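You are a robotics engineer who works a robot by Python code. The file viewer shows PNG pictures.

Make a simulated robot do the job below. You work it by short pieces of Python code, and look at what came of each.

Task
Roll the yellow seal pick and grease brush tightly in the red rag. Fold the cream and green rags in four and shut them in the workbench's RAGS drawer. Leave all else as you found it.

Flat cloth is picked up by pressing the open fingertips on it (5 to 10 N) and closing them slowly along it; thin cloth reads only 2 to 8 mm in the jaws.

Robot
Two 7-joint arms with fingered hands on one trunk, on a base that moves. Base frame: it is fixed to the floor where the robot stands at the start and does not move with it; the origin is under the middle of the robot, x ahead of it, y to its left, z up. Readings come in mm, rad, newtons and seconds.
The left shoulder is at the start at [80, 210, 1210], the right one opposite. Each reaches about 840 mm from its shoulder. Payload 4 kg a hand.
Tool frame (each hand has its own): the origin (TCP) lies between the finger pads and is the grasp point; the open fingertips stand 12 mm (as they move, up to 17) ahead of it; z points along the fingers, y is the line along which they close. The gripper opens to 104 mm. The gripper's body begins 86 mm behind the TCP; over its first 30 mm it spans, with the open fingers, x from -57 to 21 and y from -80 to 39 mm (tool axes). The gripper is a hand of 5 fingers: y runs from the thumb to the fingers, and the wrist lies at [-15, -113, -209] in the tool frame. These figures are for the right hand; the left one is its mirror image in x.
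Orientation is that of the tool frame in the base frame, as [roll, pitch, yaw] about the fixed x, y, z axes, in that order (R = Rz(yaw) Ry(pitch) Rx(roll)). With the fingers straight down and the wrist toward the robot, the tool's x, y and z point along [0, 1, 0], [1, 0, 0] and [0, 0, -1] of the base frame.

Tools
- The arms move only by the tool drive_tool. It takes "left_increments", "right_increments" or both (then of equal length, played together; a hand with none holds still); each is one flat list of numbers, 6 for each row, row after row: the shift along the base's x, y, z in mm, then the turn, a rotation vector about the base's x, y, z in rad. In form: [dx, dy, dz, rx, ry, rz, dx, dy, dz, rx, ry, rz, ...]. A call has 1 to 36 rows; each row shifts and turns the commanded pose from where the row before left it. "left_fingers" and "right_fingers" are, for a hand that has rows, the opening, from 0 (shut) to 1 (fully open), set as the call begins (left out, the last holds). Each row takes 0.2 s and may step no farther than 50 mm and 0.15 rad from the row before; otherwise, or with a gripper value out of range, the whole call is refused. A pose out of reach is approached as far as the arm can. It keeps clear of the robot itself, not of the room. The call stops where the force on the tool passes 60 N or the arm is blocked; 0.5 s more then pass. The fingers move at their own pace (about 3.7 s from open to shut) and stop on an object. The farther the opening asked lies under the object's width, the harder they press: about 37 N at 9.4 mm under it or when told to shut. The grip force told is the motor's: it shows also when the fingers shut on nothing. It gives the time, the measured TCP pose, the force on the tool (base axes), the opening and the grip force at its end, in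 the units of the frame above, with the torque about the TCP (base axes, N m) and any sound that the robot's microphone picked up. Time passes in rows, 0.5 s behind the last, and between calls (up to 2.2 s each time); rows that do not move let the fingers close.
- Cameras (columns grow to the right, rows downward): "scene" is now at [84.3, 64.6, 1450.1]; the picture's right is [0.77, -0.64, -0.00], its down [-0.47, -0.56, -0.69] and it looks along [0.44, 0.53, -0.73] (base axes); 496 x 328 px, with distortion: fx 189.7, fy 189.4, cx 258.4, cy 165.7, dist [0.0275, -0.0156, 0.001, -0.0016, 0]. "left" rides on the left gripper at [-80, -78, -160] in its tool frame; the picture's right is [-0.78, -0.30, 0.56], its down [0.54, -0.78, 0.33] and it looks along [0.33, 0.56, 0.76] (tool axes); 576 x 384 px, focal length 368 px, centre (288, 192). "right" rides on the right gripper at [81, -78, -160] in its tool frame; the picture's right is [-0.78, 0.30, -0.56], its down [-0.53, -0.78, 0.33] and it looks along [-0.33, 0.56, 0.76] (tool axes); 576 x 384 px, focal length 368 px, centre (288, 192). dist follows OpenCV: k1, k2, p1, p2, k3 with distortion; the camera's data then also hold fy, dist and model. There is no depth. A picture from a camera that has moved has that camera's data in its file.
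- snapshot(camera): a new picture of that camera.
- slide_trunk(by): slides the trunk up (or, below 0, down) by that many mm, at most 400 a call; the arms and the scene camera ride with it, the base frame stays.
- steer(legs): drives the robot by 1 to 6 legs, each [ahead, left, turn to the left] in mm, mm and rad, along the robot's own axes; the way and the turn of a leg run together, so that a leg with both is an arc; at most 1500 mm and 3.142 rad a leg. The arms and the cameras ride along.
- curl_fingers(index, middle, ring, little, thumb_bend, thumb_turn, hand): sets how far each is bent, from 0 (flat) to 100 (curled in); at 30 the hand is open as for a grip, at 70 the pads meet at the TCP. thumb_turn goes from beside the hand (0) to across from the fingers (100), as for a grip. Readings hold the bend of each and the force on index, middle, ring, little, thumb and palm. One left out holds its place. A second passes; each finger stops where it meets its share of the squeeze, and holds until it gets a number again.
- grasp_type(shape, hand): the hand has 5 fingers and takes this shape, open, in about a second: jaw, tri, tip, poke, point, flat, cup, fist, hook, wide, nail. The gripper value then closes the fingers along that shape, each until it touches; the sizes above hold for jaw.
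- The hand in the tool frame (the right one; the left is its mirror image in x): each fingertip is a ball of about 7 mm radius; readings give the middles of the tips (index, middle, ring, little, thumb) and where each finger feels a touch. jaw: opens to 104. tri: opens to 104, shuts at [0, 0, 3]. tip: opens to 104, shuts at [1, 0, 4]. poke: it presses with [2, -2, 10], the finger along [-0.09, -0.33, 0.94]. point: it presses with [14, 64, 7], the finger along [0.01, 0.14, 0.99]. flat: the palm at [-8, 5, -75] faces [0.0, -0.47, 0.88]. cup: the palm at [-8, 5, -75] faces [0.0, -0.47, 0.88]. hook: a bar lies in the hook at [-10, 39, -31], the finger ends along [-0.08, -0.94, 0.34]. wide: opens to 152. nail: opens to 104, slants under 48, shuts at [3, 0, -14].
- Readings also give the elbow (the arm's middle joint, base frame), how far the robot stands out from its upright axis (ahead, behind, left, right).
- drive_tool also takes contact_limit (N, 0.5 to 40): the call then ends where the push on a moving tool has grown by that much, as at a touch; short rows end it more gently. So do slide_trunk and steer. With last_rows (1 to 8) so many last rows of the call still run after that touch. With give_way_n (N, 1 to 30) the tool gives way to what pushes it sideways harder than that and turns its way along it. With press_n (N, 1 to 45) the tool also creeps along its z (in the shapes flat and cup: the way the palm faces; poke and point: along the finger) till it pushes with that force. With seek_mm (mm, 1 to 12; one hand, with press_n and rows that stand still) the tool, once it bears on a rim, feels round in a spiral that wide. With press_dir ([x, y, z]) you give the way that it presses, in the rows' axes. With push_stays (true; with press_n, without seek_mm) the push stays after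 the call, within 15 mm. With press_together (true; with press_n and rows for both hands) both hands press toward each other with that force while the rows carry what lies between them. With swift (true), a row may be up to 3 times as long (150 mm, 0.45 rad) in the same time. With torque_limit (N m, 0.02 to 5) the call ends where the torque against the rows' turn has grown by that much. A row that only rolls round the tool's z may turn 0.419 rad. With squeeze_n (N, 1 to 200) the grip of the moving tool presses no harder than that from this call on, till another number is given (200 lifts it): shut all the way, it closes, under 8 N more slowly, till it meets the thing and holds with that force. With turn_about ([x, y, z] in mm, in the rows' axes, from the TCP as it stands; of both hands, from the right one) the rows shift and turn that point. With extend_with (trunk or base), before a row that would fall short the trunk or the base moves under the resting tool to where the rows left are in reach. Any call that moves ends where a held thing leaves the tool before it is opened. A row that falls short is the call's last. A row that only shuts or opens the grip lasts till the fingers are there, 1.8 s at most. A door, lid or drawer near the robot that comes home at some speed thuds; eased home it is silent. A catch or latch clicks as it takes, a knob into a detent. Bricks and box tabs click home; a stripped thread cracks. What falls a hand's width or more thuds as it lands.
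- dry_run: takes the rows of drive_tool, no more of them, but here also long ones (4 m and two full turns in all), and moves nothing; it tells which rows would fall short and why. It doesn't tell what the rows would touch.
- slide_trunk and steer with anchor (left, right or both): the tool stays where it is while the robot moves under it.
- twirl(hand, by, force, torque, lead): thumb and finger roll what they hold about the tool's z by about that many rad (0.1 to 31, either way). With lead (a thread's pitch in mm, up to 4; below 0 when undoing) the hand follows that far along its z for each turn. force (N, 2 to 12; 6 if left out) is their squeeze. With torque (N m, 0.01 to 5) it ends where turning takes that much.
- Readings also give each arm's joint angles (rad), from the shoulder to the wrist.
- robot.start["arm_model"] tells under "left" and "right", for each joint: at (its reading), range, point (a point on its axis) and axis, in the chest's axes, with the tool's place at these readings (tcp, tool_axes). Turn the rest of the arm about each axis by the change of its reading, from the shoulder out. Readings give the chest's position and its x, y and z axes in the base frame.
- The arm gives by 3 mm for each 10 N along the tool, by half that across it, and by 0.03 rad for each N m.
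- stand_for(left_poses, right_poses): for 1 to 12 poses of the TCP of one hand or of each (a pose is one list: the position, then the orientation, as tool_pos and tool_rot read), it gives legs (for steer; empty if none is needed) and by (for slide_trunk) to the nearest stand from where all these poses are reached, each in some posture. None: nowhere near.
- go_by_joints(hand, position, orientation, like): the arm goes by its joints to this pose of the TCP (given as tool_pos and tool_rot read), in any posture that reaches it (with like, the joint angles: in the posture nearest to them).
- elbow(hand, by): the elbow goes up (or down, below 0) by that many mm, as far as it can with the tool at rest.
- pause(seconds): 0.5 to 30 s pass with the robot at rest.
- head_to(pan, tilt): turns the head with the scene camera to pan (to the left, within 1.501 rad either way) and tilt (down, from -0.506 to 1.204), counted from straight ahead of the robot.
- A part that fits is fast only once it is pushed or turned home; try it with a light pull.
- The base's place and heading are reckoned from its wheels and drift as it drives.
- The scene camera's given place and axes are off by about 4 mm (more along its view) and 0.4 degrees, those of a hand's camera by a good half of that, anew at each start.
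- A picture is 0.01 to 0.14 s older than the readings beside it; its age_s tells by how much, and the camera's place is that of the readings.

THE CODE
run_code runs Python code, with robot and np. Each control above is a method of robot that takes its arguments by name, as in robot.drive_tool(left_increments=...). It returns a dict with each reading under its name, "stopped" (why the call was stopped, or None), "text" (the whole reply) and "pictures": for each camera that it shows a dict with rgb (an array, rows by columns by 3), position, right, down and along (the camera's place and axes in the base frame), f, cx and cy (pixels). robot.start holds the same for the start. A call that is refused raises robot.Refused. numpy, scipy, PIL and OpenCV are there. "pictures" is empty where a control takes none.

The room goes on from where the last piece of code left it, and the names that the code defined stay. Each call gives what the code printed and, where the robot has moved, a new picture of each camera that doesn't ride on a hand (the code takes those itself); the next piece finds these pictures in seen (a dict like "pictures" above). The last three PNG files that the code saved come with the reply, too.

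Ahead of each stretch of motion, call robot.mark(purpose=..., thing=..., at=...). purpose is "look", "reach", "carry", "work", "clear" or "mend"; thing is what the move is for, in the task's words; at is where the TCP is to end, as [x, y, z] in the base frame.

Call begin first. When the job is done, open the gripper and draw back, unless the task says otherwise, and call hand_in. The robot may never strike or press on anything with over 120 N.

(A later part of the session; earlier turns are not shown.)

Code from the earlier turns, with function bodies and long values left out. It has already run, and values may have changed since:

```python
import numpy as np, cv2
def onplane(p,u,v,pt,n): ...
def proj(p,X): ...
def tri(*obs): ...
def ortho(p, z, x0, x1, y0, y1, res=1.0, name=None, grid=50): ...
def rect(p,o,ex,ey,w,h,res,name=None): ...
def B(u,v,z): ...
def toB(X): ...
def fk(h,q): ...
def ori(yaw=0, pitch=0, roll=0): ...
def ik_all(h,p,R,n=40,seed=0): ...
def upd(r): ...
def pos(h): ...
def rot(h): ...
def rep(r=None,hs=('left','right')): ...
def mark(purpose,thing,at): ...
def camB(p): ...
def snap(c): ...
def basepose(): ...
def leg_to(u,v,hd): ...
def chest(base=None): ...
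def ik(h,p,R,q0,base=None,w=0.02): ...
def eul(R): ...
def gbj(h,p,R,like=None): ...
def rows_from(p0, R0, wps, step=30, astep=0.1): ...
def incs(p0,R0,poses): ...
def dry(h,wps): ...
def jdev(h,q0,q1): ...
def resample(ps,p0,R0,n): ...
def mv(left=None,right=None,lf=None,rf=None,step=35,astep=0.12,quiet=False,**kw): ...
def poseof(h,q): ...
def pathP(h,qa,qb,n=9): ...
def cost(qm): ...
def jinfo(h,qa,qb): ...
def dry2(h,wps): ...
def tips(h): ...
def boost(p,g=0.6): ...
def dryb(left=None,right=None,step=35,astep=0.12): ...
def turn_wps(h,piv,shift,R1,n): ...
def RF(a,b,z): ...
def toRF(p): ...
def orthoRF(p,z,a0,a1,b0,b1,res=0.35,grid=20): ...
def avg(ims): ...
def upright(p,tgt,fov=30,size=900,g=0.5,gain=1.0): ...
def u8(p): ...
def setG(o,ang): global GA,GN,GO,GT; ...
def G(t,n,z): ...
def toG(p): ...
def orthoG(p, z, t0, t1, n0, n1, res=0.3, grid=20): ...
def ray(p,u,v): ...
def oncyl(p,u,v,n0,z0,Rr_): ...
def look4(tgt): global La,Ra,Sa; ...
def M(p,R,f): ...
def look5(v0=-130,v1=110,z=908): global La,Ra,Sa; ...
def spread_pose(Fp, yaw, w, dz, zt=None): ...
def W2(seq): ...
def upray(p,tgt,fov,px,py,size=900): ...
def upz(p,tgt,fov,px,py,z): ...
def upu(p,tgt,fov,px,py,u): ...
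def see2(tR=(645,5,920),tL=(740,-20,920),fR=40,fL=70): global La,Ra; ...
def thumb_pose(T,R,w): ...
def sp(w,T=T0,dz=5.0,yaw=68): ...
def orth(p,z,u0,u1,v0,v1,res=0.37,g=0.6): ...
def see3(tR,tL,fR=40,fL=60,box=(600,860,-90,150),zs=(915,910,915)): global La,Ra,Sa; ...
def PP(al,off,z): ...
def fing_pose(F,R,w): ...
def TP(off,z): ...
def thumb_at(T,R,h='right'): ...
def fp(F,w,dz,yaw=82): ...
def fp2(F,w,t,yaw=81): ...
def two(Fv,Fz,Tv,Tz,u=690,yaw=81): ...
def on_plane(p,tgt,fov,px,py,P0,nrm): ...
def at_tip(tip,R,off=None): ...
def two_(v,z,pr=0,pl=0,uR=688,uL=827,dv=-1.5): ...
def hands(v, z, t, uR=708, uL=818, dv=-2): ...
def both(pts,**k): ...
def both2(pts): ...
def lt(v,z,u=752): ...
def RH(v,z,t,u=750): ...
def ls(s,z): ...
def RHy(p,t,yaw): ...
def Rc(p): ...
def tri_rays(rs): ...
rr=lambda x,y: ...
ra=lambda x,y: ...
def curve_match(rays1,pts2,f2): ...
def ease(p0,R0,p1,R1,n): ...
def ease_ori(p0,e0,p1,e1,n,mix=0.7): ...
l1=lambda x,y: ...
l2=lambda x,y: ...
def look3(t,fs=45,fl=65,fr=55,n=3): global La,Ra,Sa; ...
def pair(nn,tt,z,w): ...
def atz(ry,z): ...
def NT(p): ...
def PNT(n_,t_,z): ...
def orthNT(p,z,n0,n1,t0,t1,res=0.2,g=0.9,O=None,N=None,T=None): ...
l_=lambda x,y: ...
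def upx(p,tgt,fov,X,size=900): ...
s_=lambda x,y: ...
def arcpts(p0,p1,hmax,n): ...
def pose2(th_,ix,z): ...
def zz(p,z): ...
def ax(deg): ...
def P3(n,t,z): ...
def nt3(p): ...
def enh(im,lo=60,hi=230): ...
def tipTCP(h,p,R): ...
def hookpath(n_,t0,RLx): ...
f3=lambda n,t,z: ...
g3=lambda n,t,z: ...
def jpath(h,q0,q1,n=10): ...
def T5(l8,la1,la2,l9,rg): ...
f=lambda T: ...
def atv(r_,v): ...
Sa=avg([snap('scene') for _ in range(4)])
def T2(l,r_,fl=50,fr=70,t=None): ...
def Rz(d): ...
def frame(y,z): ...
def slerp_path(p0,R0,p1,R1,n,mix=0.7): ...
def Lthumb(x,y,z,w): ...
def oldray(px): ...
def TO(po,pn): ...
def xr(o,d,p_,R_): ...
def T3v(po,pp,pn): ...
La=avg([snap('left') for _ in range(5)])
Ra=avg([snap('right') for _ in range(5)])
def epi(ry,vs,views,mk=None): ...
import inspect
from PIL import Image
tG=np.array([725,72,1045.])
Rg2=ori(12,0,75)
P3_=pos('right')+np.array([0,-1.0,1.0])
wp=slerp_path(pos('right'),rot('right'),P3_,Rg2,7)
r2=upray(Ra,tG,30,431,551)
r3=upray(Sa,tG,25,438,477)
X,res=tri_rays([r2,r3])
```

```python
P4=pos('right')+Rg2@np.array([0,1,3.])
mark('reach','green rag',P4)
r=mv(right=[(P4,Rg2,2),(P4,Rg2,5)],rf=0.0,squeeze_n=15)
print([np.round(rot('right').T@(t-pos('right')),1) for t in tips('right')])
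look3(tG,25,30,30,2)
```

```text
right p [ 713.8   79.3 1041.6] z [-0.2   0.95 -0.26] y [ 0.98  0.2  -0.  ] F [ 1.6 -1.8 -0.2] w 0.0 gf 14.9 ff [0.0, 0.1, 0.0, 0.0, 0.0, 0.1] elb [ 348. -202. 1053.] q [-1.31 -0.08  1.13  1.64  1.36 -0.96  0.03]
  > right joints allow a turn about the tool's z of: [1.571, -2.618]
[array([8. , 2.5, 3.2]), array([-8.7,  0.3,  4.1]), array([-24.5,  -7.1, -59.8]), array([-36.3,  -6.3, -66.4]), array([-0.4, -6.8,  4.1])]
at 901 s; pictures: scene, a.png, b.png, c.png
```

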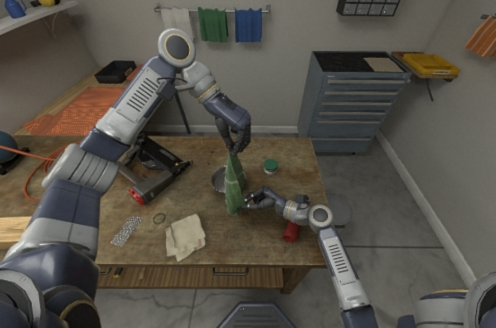

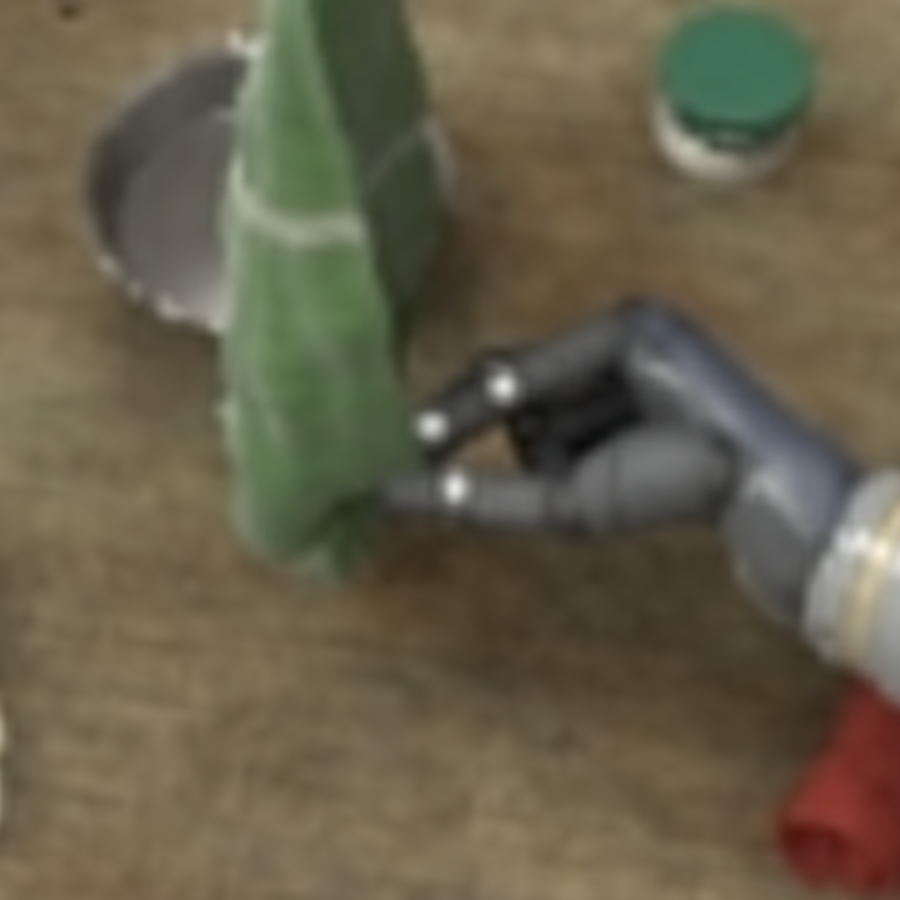

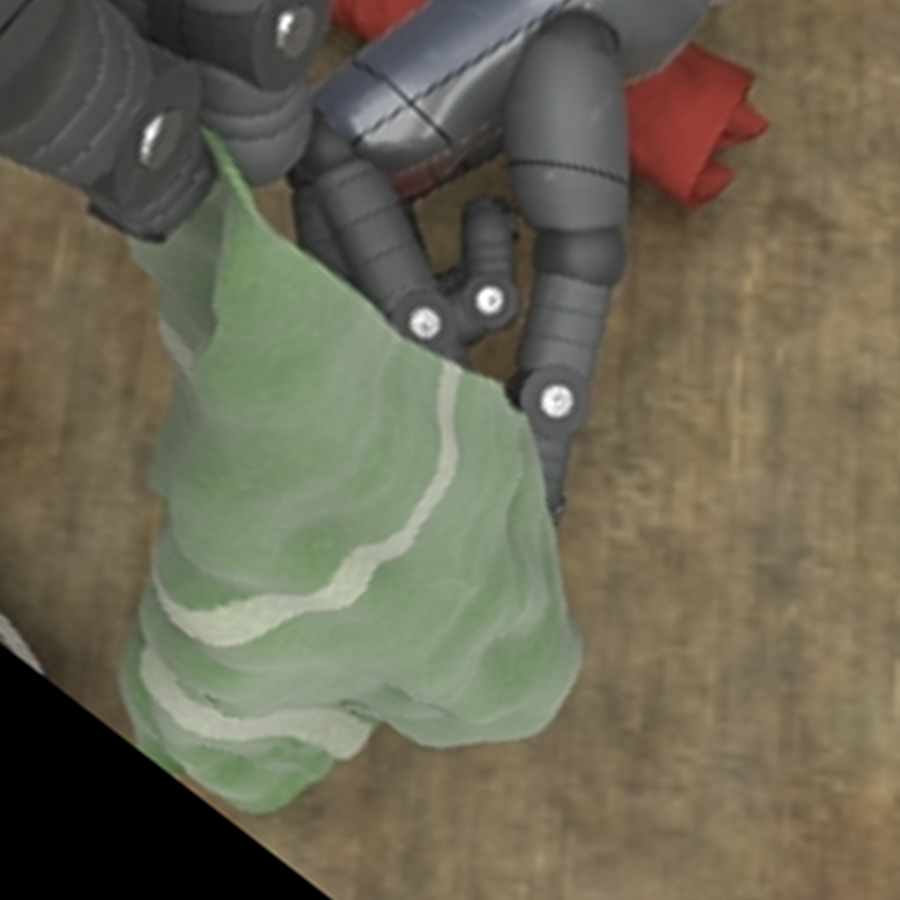

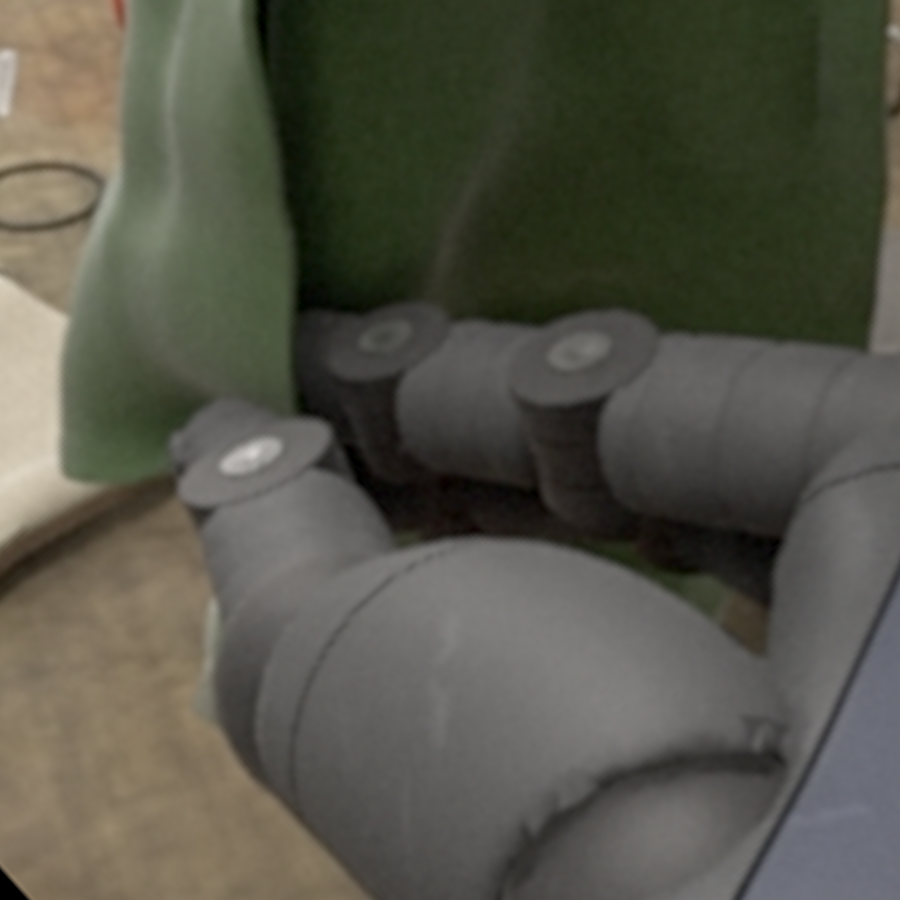

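```python
from scipy.spatial.transform import Rotation as Rot, Slerp
def spread_path(pL1,RL1,pR1,RR1,n,lift=25,smin=None):
    pL0,RL0,pR0,RR0=pos('left'),rot('left'),pos('right'),rot('right')
    d0=pL0-pR0; d1=pL1-pR1; s0=np.linalg.norm(d0); s1=np.linalg.norm(d1)
    ax=np.cross(d0/s0,d1/s1); ang=np.arctan2(np.linalg.norm(ax),d0@d1/s0/s1); ax/=np.linalg.norm(ax)
    SL=Slerp([0,1],Rot.from_matrix([RL0,RL1])); SR=Slerp([0,1],Rot.from_matrix([RR0,RR1]))
    L=[];R=[]
    for i in range(1,n+1):
        t=i/n; s=0.3*t+0.7*(3*t*t-2*t**3)
        m=(pL0+pR0)/2*(1-s)+(pL1+pR1)/2*s+np.array([0,0,lift*np.sin(np.pi*s)])
        ln=s0+(s1-s0)*min(1,3*s)-6*np.sin(np.pi*s)
        d=Rot.from_rotvec(ax*ang*s).apply(d0/s0)*ln
        L.append((m+d/2,SL(s).as_matrix(),1)); R.append((m-d/2,SR(s).as_matrix(),1))
    return L,R
for u0,eL,eR in [(620,(-20,10,0),(15,10,0)),(620,(-20,0,-10),(15,0,10)),(660,(-20,10,0),(15,10,0)),(620,(-15,15,-10),(15,15,10))]:
    L,R=spread_path(np.array([u0,179,1160.]),ori(*eL),np.array([u0,-19,1160.]),ori(*eR),24)
    print(u0,eL,eR); dryb(left=L,right=R)
    cl=[p+Rm@np.array([-80,-78,-160]) for p,Rm,_ in L]; cr=[p+Rm@np.array([81,-78,-160]) for p,Rm,_ in R]
    print(' cam dist min',min(np.linalg.norm(a-b) for a,b in zip(cl,cr)))
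```

```text
620 (-20, 10, 0) (15, 10, 0)
24 ["left hand would fall short: row 20, 21, 22, 23, 24 (row 20: the arm would meet the robot's body; short by 4.0 mm and 0.017 rad; the last pose is in reach with the trunk moved by 100.0 mm; with extend_with the robot looks for a place from which the rows are in reach)"]
 cam dist min 107.49370343662734
620 (-20, 0, -10) (15, 0, 10)
24 ['every row is in reach']
 cam dist min 146.73888437015103
660 (-20, 10, 0) (15, 10, 0)
24 ['every row is in reach']
 cam dist min 107.49370343662734
620 (-15, 15, -10) (15, 15, 10)
24 ["left hand would fall short: row 20, 21, 22, 23, 24 (row 20: the arm would meet the robot's body; short by 8.0 mm and 0.052 rad; the last pose is in reach with the trunk moved by 100.0 mm; with extend_with the robot looks for a place from which the rows are in reach)", "right hand would fall short: row 19, 20, 21, 22 (row 19: the arm would meet the robot's body; short by 6.0 mm and 0.052 rad; the last pose is in reach with the trunk moved by 100.0 mm; with extend_with the robot looks for a place from which the rows are in reach)"]
 cam dist min 150.35762846464237
at 901 s; pictures: scene
```

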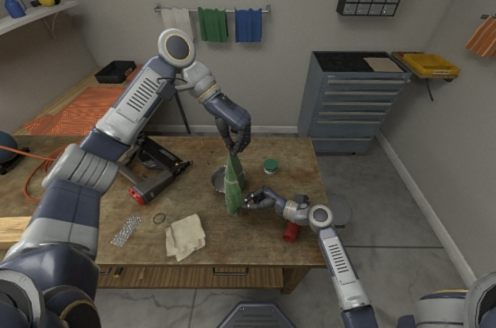

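```python
eL=(-8,0,-25); eR=(6,0,0)
L,R=spread_path(np.array([745,182,1165.]),ori(*eL),np.array([745,-16,1165.]),ori(*eR),26)
dryb(left=L,right=R)
cl=[p+Rm@np.array([-80,-78,-160]) for p,Rm,_ in L]; cr=[p+Rm@np.array([81,-78,-160]) for p,Rm,_ in R]
print(' cam dist',[round(np.linalg.norm(a-b)) for a,b in zip(cl,cr)])
# distance right camera to left hand axis points
def hand_pts(p,Rm,s): return [p+Rm@np.array([s*x,y,z]) for x,y,z in [(0,0,0),(0,-20,-90),(-15,-60,-150),(-15,-113,-209),(81,-78,-160),(0,40,-60)]]
print([round(min(np.linalg.norm(a-b) for a in hand_pts(l[0],l[1],-1) for b in hand_pts(r_[0],r_[1],1))) for l,r_ in zip(L,R)])
```

```text
26 ['every row is in reach']
 cam dist [359, 357, 353, 349, 344, 338, 331, 322, 313, 303, 293, 282, 270, 258, 245, 232, 219, 207, 194, 182, 171, 161, 152, 144, 138, 133]
[199, 198, 197, 196, 194, 193, 191, 190, 189, 188, 189, 189, 190, 191, 192, 193, 193, 194, 193, 181, 170, 160, 151, 143, 137, 132]
at 901 s; pictures: scene
```

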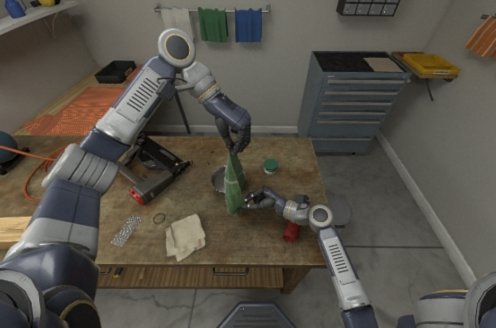

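```python
mark('work','green rag',np.array([745,-16,1165.]))
r=mv(left=L,right=R)
print(r['stopped'])
for h in ('left','right'): print([np.round(rot(h).T@(t-pos(h)),1) for t in tips(h)])
upd(robot.pause(seconds=1.0))
tG=np.array([745,83,1070.])
look3(tG,40,70,70,3)
```

```text
left p [ 744.6  183.3 1165.2] z [-0.05 -0.42 -0.91] y [ 0.99 -0.14  0.01] F [-1.5  0.1  0.4] w 0.0 gf 14.8 ff [0.0, 0.0, 0.1, 0.0, 0.0, 0.1] elb [ 467.  467. 1172.] q [ 1.1   0.96 -1.15  2.06  1.1  -1.41  0.68]
right p [ 744.5  -15.  1164.7] z [-0. -0. -1.] y [ 0.99  0.1  -0.  ] F [0.5 1.7 0.8] w 0.0 gf 15.6 ff [0.1, 0.1, 0.1, 0.1, 0.0, 0.0] elb [ 486.  -35. 1111.] q [-0.85  0.7   0.45  2.   -0.5  -1.94 -0.05]
  > left joints allow a turn about the tool's z of: [3.491, -2.443]
  > right joints allow a turn about the tool's z of: [2.443, -1.92]
None
[array([-8.4,  1.9,  4.4]), array([ 9.1, -0.1,  3.5]), array([ 24.9,  -4.7, -65.9]), array([ 37.8,  -5.3, -69.6]), array([ 0.4, -4.6,  3.5])]
[array([7.6, 2.3, 3.2]), array([-8.7,  0.3,  4.1]), array([-24.9,  -4.9, -64.7]), array([-37.5,  -6.1, -70.8]), array([ 0.8, -7.2,  3.7])]
at 908 s; pictures: scene, a.png, b.png, c.png
```

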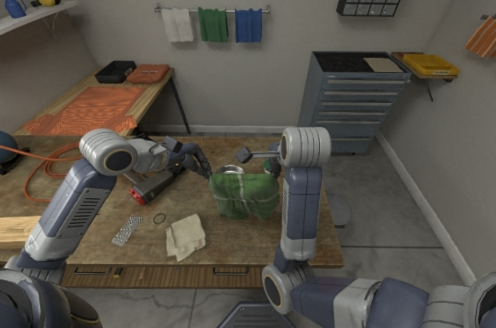

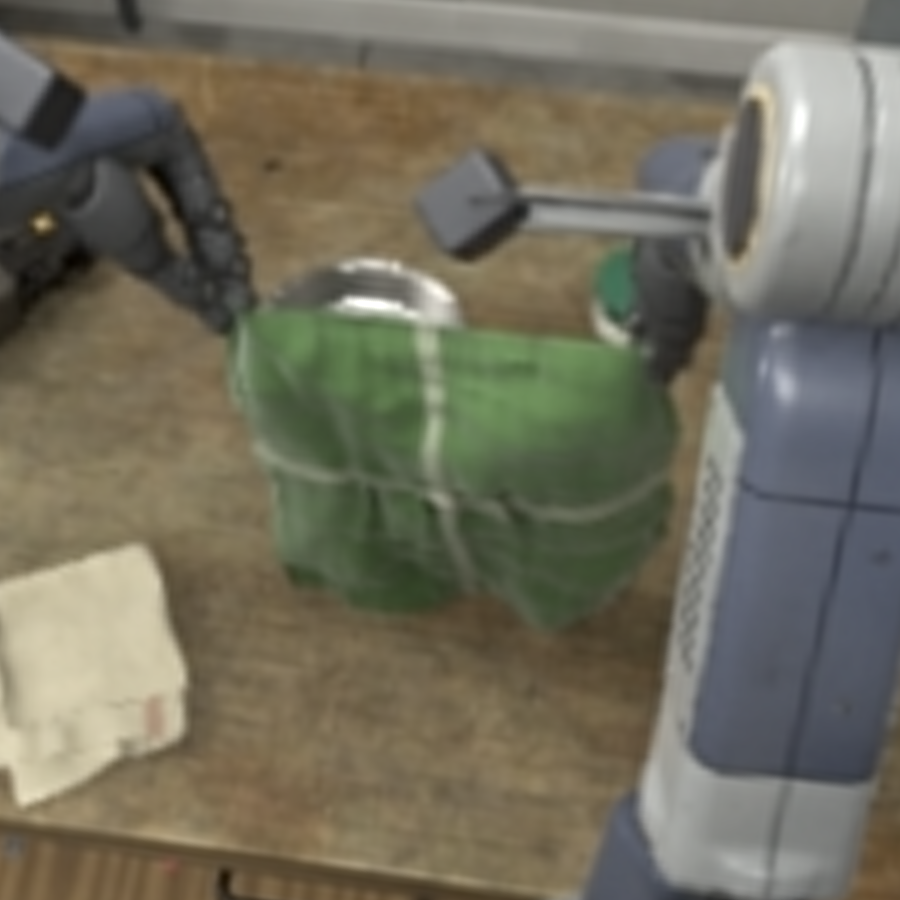

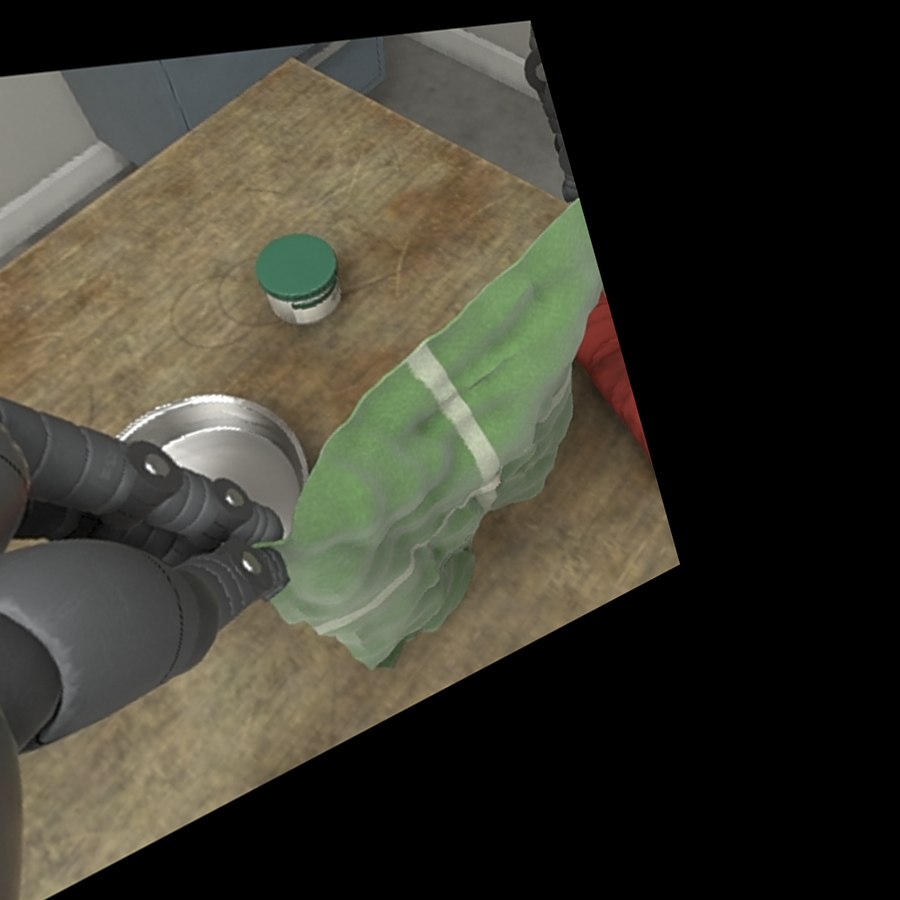

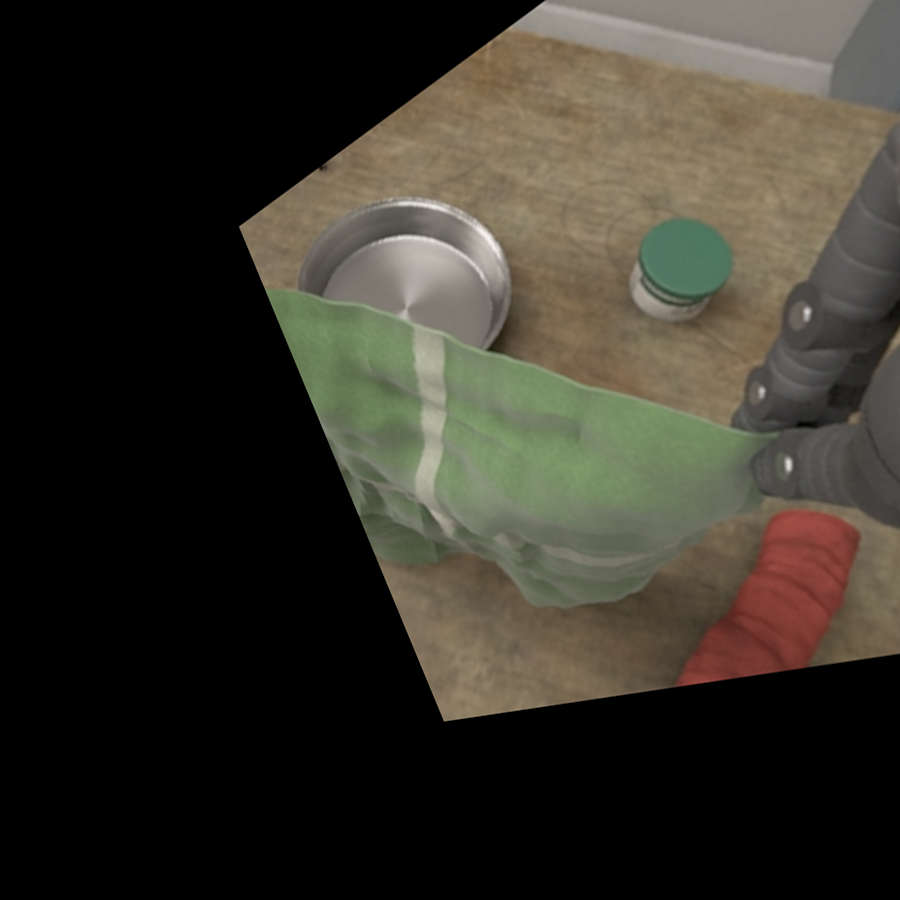

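```python
print(tri_rays([upray(Sa,tG,40,550,630),upray(Ra,tG,70,535,603)]))
print(tri_rays([upray(La,tG,70,540,492),upray(Ra,tG,70,535,603)]))
print(tri_rays([upray(Sa,tG,40,295,582),upray(La,tG,70,393,668)]))
print(tri_rays([upray(Sa,tG,40,400,610),upray(La,tG,70,465,590)]))
print(tri_rays([upray(Sa,tG,40,660,540),upray(Ra,tG,70,640,592)]))
tG=np.array([745,83,1000.])
look3(tG,25,35,42,5)
```

```text
(array([711.4,  21. , 946.5]), [0.3, 0.3])
(array([713.8,  20.4, 936.9]), [1.2, 1.2])
(array([721.1, 170. , 948.2]), [0.3, 0.3])
(array([714.8, 106.9, 942.8]), [1.0, 1.0])
(array([ 718.3,  -19.6, 1044. ]), [8.3, 8.3])
at 908 s; pictures: a.png, b.png, c.png
```

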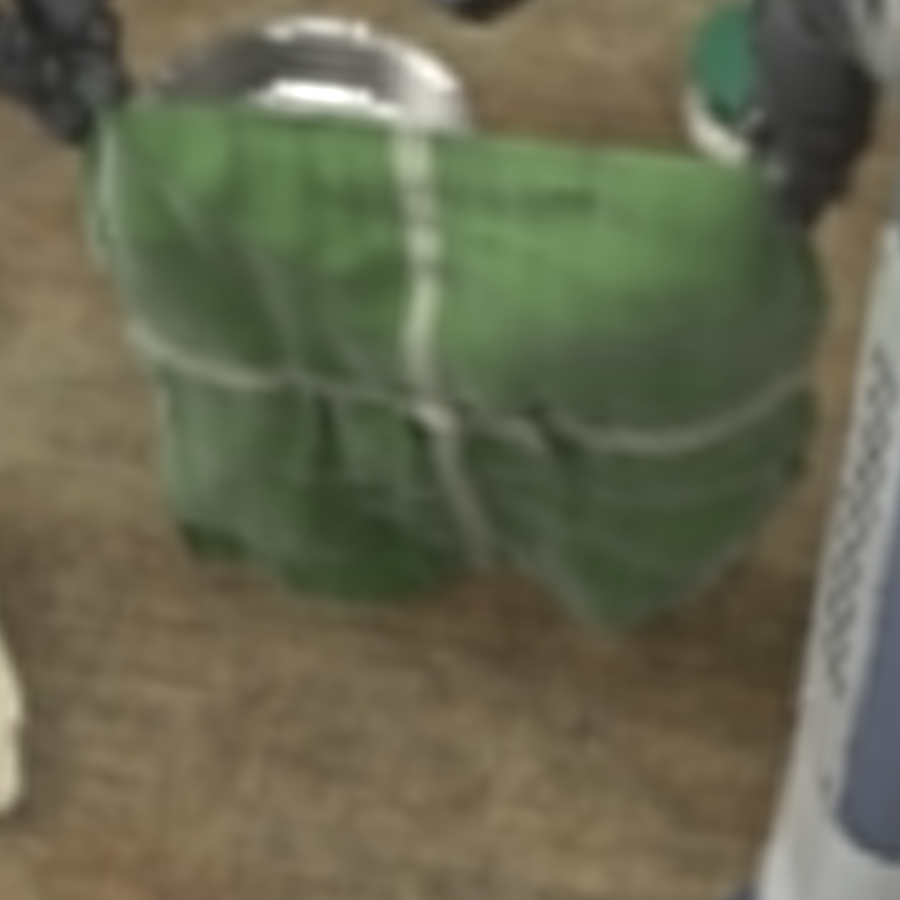

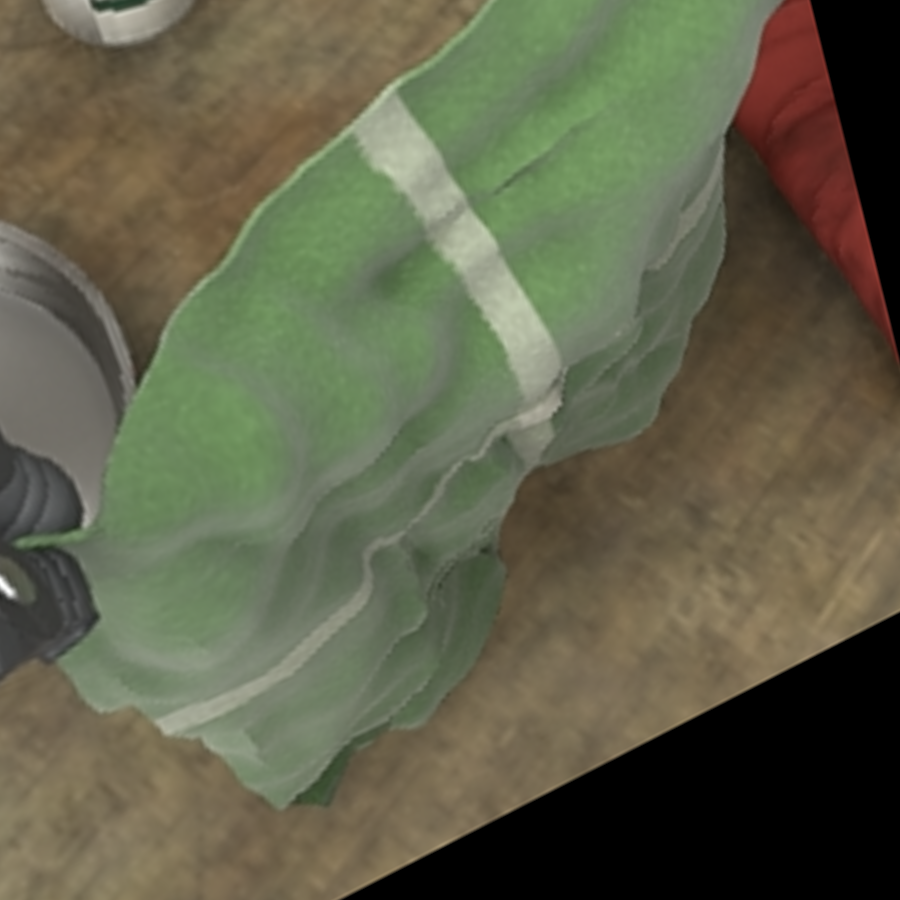

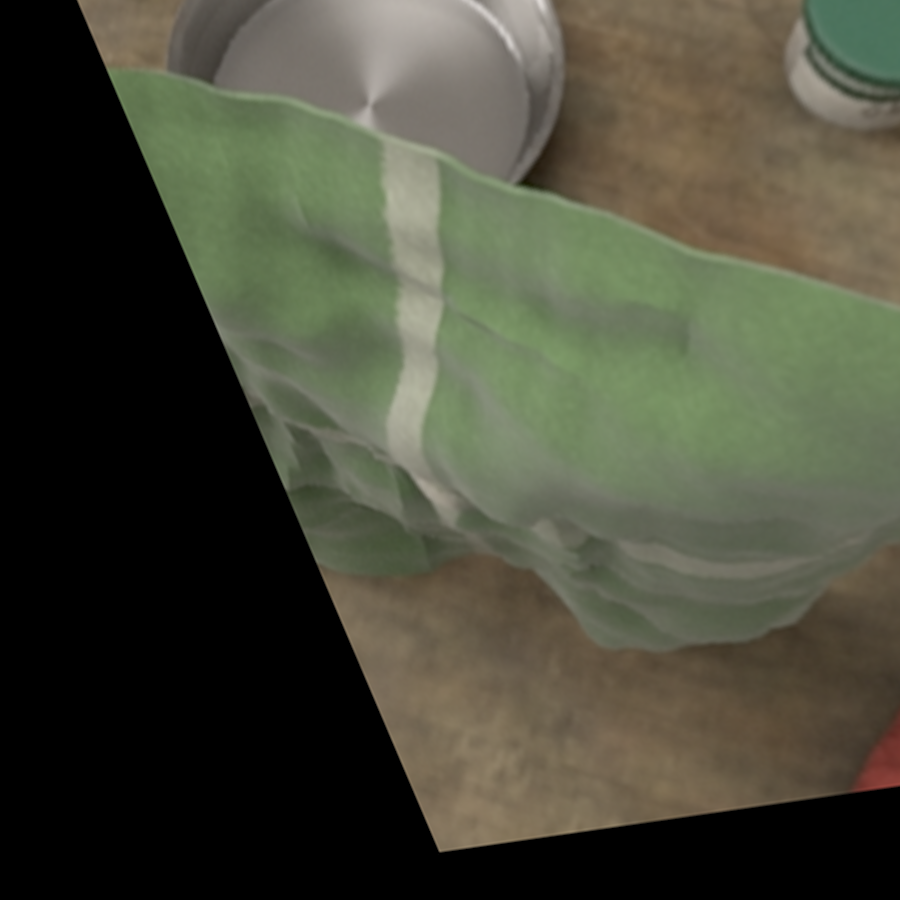

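```python
from scipy.interpolate import CubicSpline
def curve(pts,n):
    pts=np.array(pts,float); s=np.r_[0,np.cumsum(np.linalg.norm(np.diff(pts,axis=0),axis=1))]
    cs=CubicSpline(s,pts); return cs(np.linspace(0,s[-1],n+1)[1:])
vL,vR=184,-18
lay=curve([(745,1165),(785,1150),(795,1132),(778,1116),(745,1096),(700,1060),(665,1030),(645,1012)],24)
L=[(np.array([u,vL,z]),ori(*eL),1) for u,z in lay]; R=[(np.array([u,vR,z]),ori(*eR),1) for u,z in lay]
dryb(left=L,right=R)
back=curve([(645,1012),(675,998),(705,965),(722,928)],10)
L2=[(np.array([u,vL,z]),ori(eL[0],-15*(i+1)/10,eL[2]),1) for i,(u,z) in enumerate(back)]; R2=[(np.array([u,vR,z]),ori(eR[0],-15*(i+1)/10,eR[2]),1) for i,(u,z) in enumerate(back)]
dryb(left=L+L2,right=R+R2)
print(lay.round())
```

```text
24 ['every row is in reach']
34 ['every row is in reach']
[[ 751. 1167.]
 [ 761. 1165.]
 [ 773. 1159.]
 [ 785. 1150.]
 [ 793. 1141.]
 [ 795. 1131.]
 [ 789. 1124.]
 [ 779. 1117.]
 [ 769. 1111.]
 [ 760. 1105.]
 [ 751. 1100.]
 [ 743. 1095.]
 [ 734. 1088.]
 [ 726. 1082.]
 [ 718. 1075.]
 [ 709. 1068.]
 [ 701. 1061.]
 [ 693. 1054.]
 [ 685. 1047.]
 [ 677. 1040.]
 [ 669. 1033.]
 [ 661. 1026.]
 [ 653. 1019.]
 [ 645. 1012.]]
at 908 s; pictures: scene
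```

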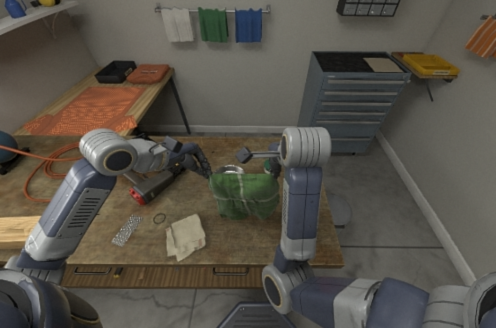

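```python
mark('work','green rag',np.array([645,vR,1012.]))
r=mv(left=L[:15],right=R[:15])
tG=np.array([750,83,950.])
look3(tG,28,50,55,3)
```

```text
left p [ 717.9  183.5 1075.2] z [-0.06 -0.42 -0.91] y [ 0.99 -0.13 -0.  ] F [-0.7  2.2  0.5] w 0.0 gf 15.3 ff [0.0, 0.0, 0.0, 0.1, 0.0, 0.0] elb [ 389.  429. 1115.] q [ 1.38  0.67 -1.48  2.09  0.88 -1.28  0.49]
right p [ 718.2  -18.8 1075.6] z [-0. -0. -1.] y [ 0.99  0.11 -0.  ] F [ 2.1 -0.9  2.4] w 0.0 gf 14.8 ff [0.0, 0.0, 0.0, 0.1, 0.0, 0.0] elb [ 411. -103. 1063.] q [-0.98  0.33  0.54  2.07 -0.35 -1.7   0.14]
  > left joints allow a turn about the tool's z of: [3.491, -2.269]
  > right joints allow a turn about the tool's z of: [3.316, -4.014]
at 912 s; pictures: scene, a.png, b.png, c.png
```

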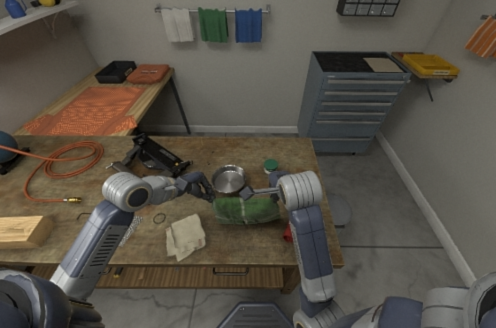

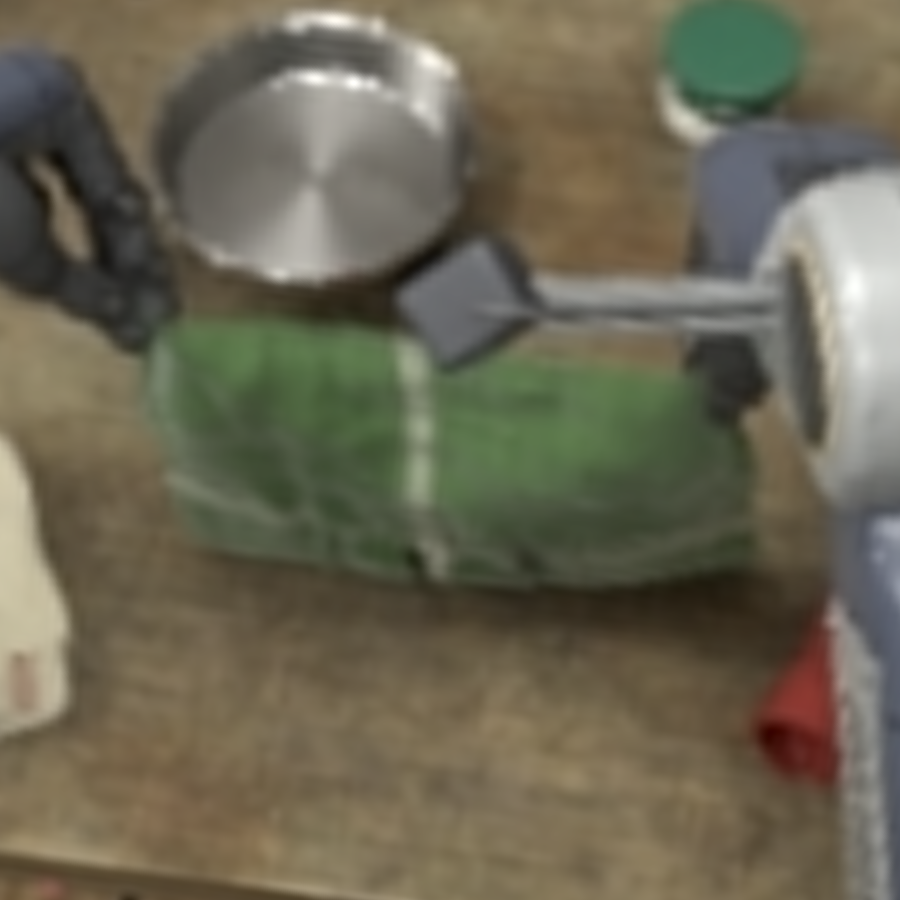

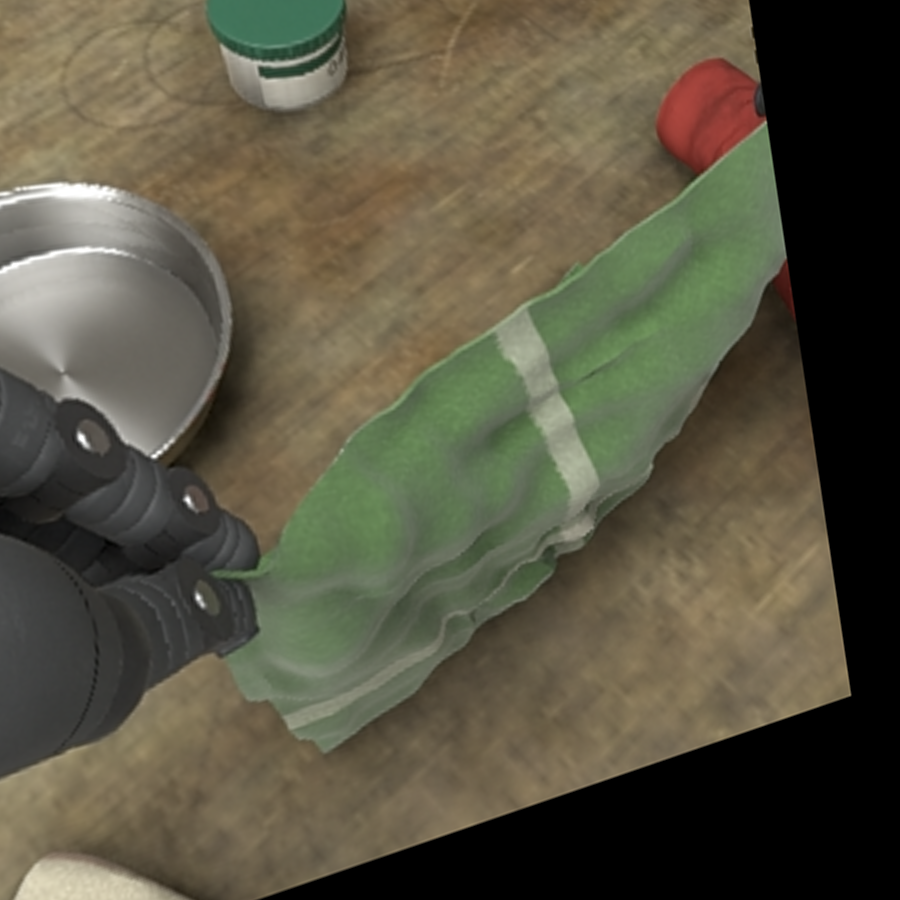

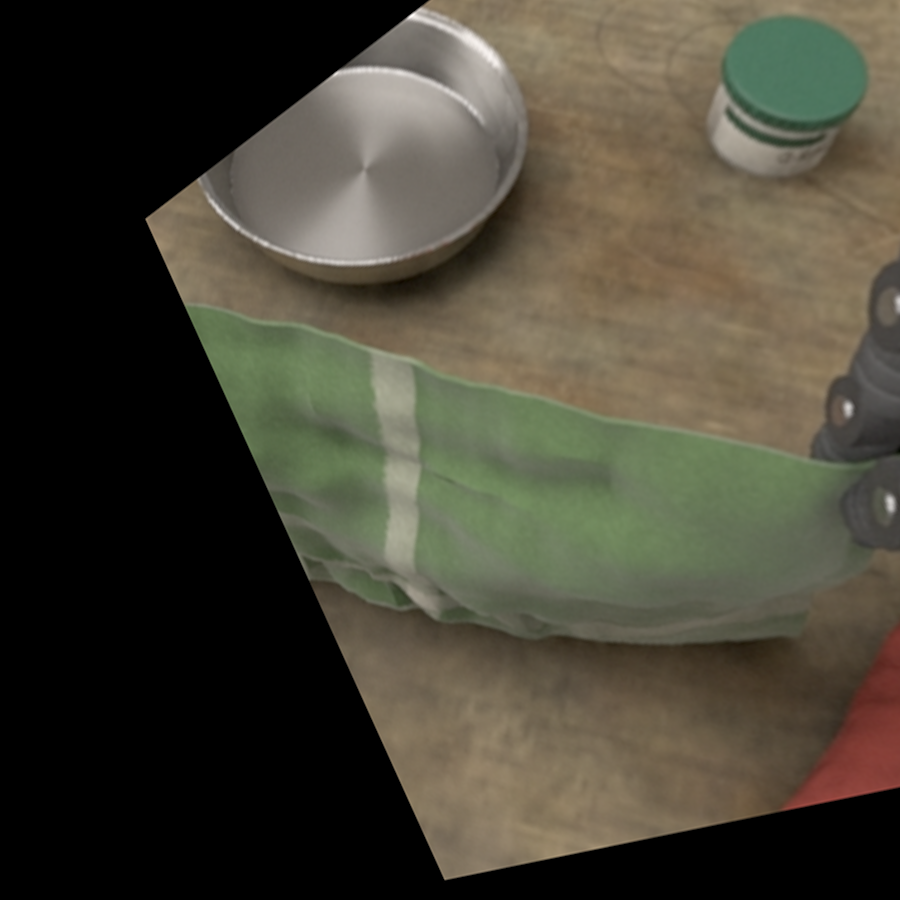

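```python
r=mv(left=L[15:],right=R[15:])
tG=np.array([720,83,920.])
look3(tG,28,55,55,3)
```

```text
left p [ 644.6  183.9 1012.3] z [-0.06 -0.42 -0.91] y [ 0.99 -0.14 -0.  ] F [-0.3 -0.8  1.1] w 0.0 gf 14.8 ff [0.0, 0.1, 0.0, 0.1, 0.1, 0.0] elb [ 294.  458. 1156.] q [ 1.85  0.83 -2.12  2.19  0.8  -0.9   0.48]
right p [ 644.6  -18.2 1012.3] z [-0.    0.01 -1.  ] y [ 0.99  0.1  -0.  ] F [ 1.2 -1.2  1.3] w 0.0 gf 14.8 ff [0.1, 0.0, 0.0, 0.0, 0.0, 0.0] elb [ 347. -216. 1056.] q [-1.14 -0.1   0.44  2.18 -0.31 -1.54  0.54]
  > left joints allow a turn about the tool's z of: [3.665, -1.92]
  > right joints allow a turn about the tool's z of: [3.491, -1.571]
at 915 s; pictures: scene, a.png, b.png, c.png
```

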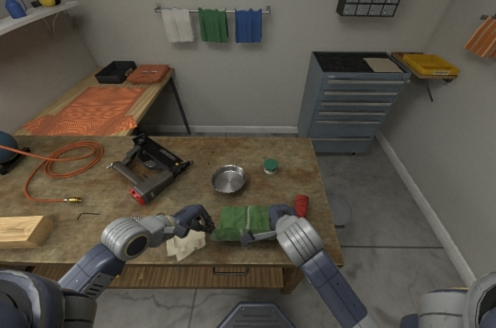

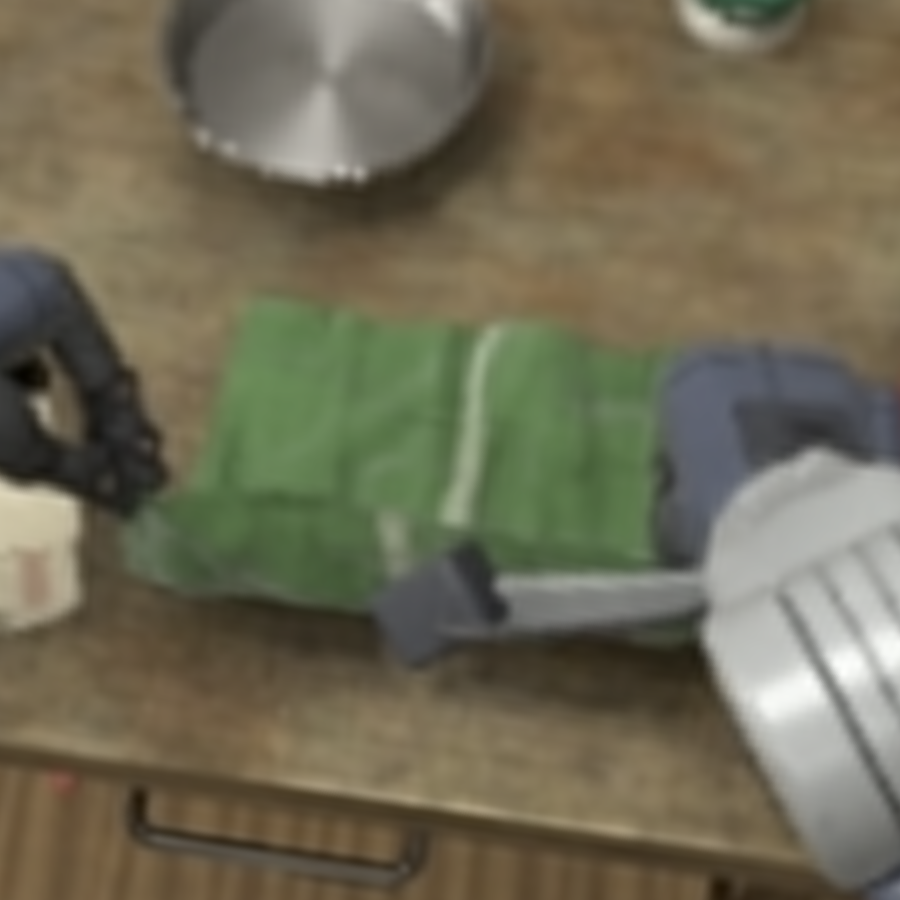

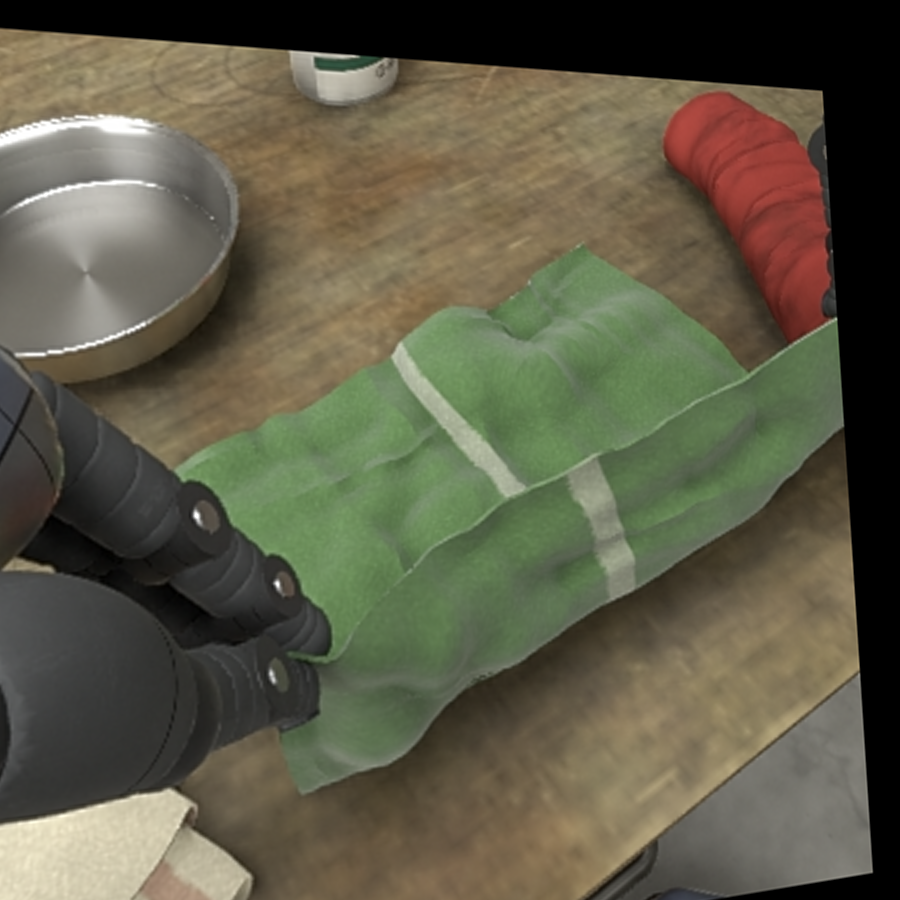

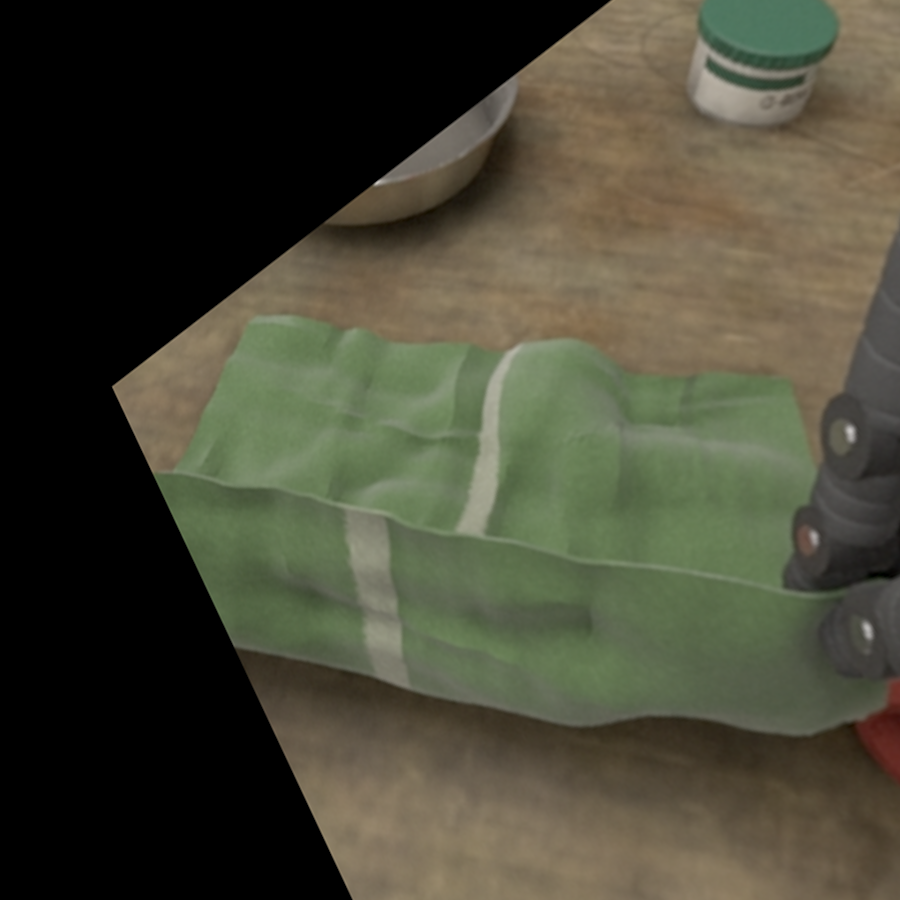

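```python
print(tri_rays([upray(La,tG,55,583,245),upray(Ra,tG,55,790,378)]))
print(tri_rays([upray(Sa,tG,28,248,298),upray(Ra,tG,55,252,319)]))
print(atz(upray(Ra,tG,55,252,319),903),atz(upray(Ra,tG,55,790,378),903))
print('stripe far',tri_rays([upray(La,tG,55,397,347),upray(Ra,tG,55,522,345)]))
print('arch',tri_rays([upray(La,tG,55,450,308),upray(Ra,tG,55,570,340)]))
print('stripe top',tri_rays([upray(La,tG,55,583,464),upray(Ra,tG,55,367,511)]))
def sv(im,n):
    (Image.fromarray(im) if isinstance(im,np.ndarray) else im).save(n)
sv(orth(Ra,903,600,840,-70,230,3,0.5),'c.png'); sv(orth(La,903,600,840,-70,230,3,0.5),'b.png')
```

```text
(array([783.4, -38. , 910.9]), [1.2, 1.2])
(array([802.7, 189.5, 874.8]), [1.1, 1.1])
[778.8 177.1 903. ] [788.7 -40.3 903. ]
stripe far (array([784.8,  65.4, 905.4]), [0.9, 0.9])
arch (array([770.1,  47.2, 930.7]), [1.5, 1.5])
stripe top (array([ 649.6,   88.5, 1000.8]), [0.9, 0.9])
at 915 s; pictures: c.png, b.png
```

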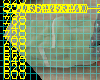

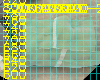

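```python
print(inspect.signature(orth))
sv(orth(Ra,905,600,840,-70,230,0.33,20),'c.png'); sv(orth(La,905,600,840,-70,230,0.33,20),'b.png'); sv(orth(Sa,905,600,840,-70,230,0.33,20),'a.png')
```

```text
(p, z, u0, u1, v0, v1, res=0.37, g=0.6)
at 915 s; pictures: c.png, b.png, a.png
```

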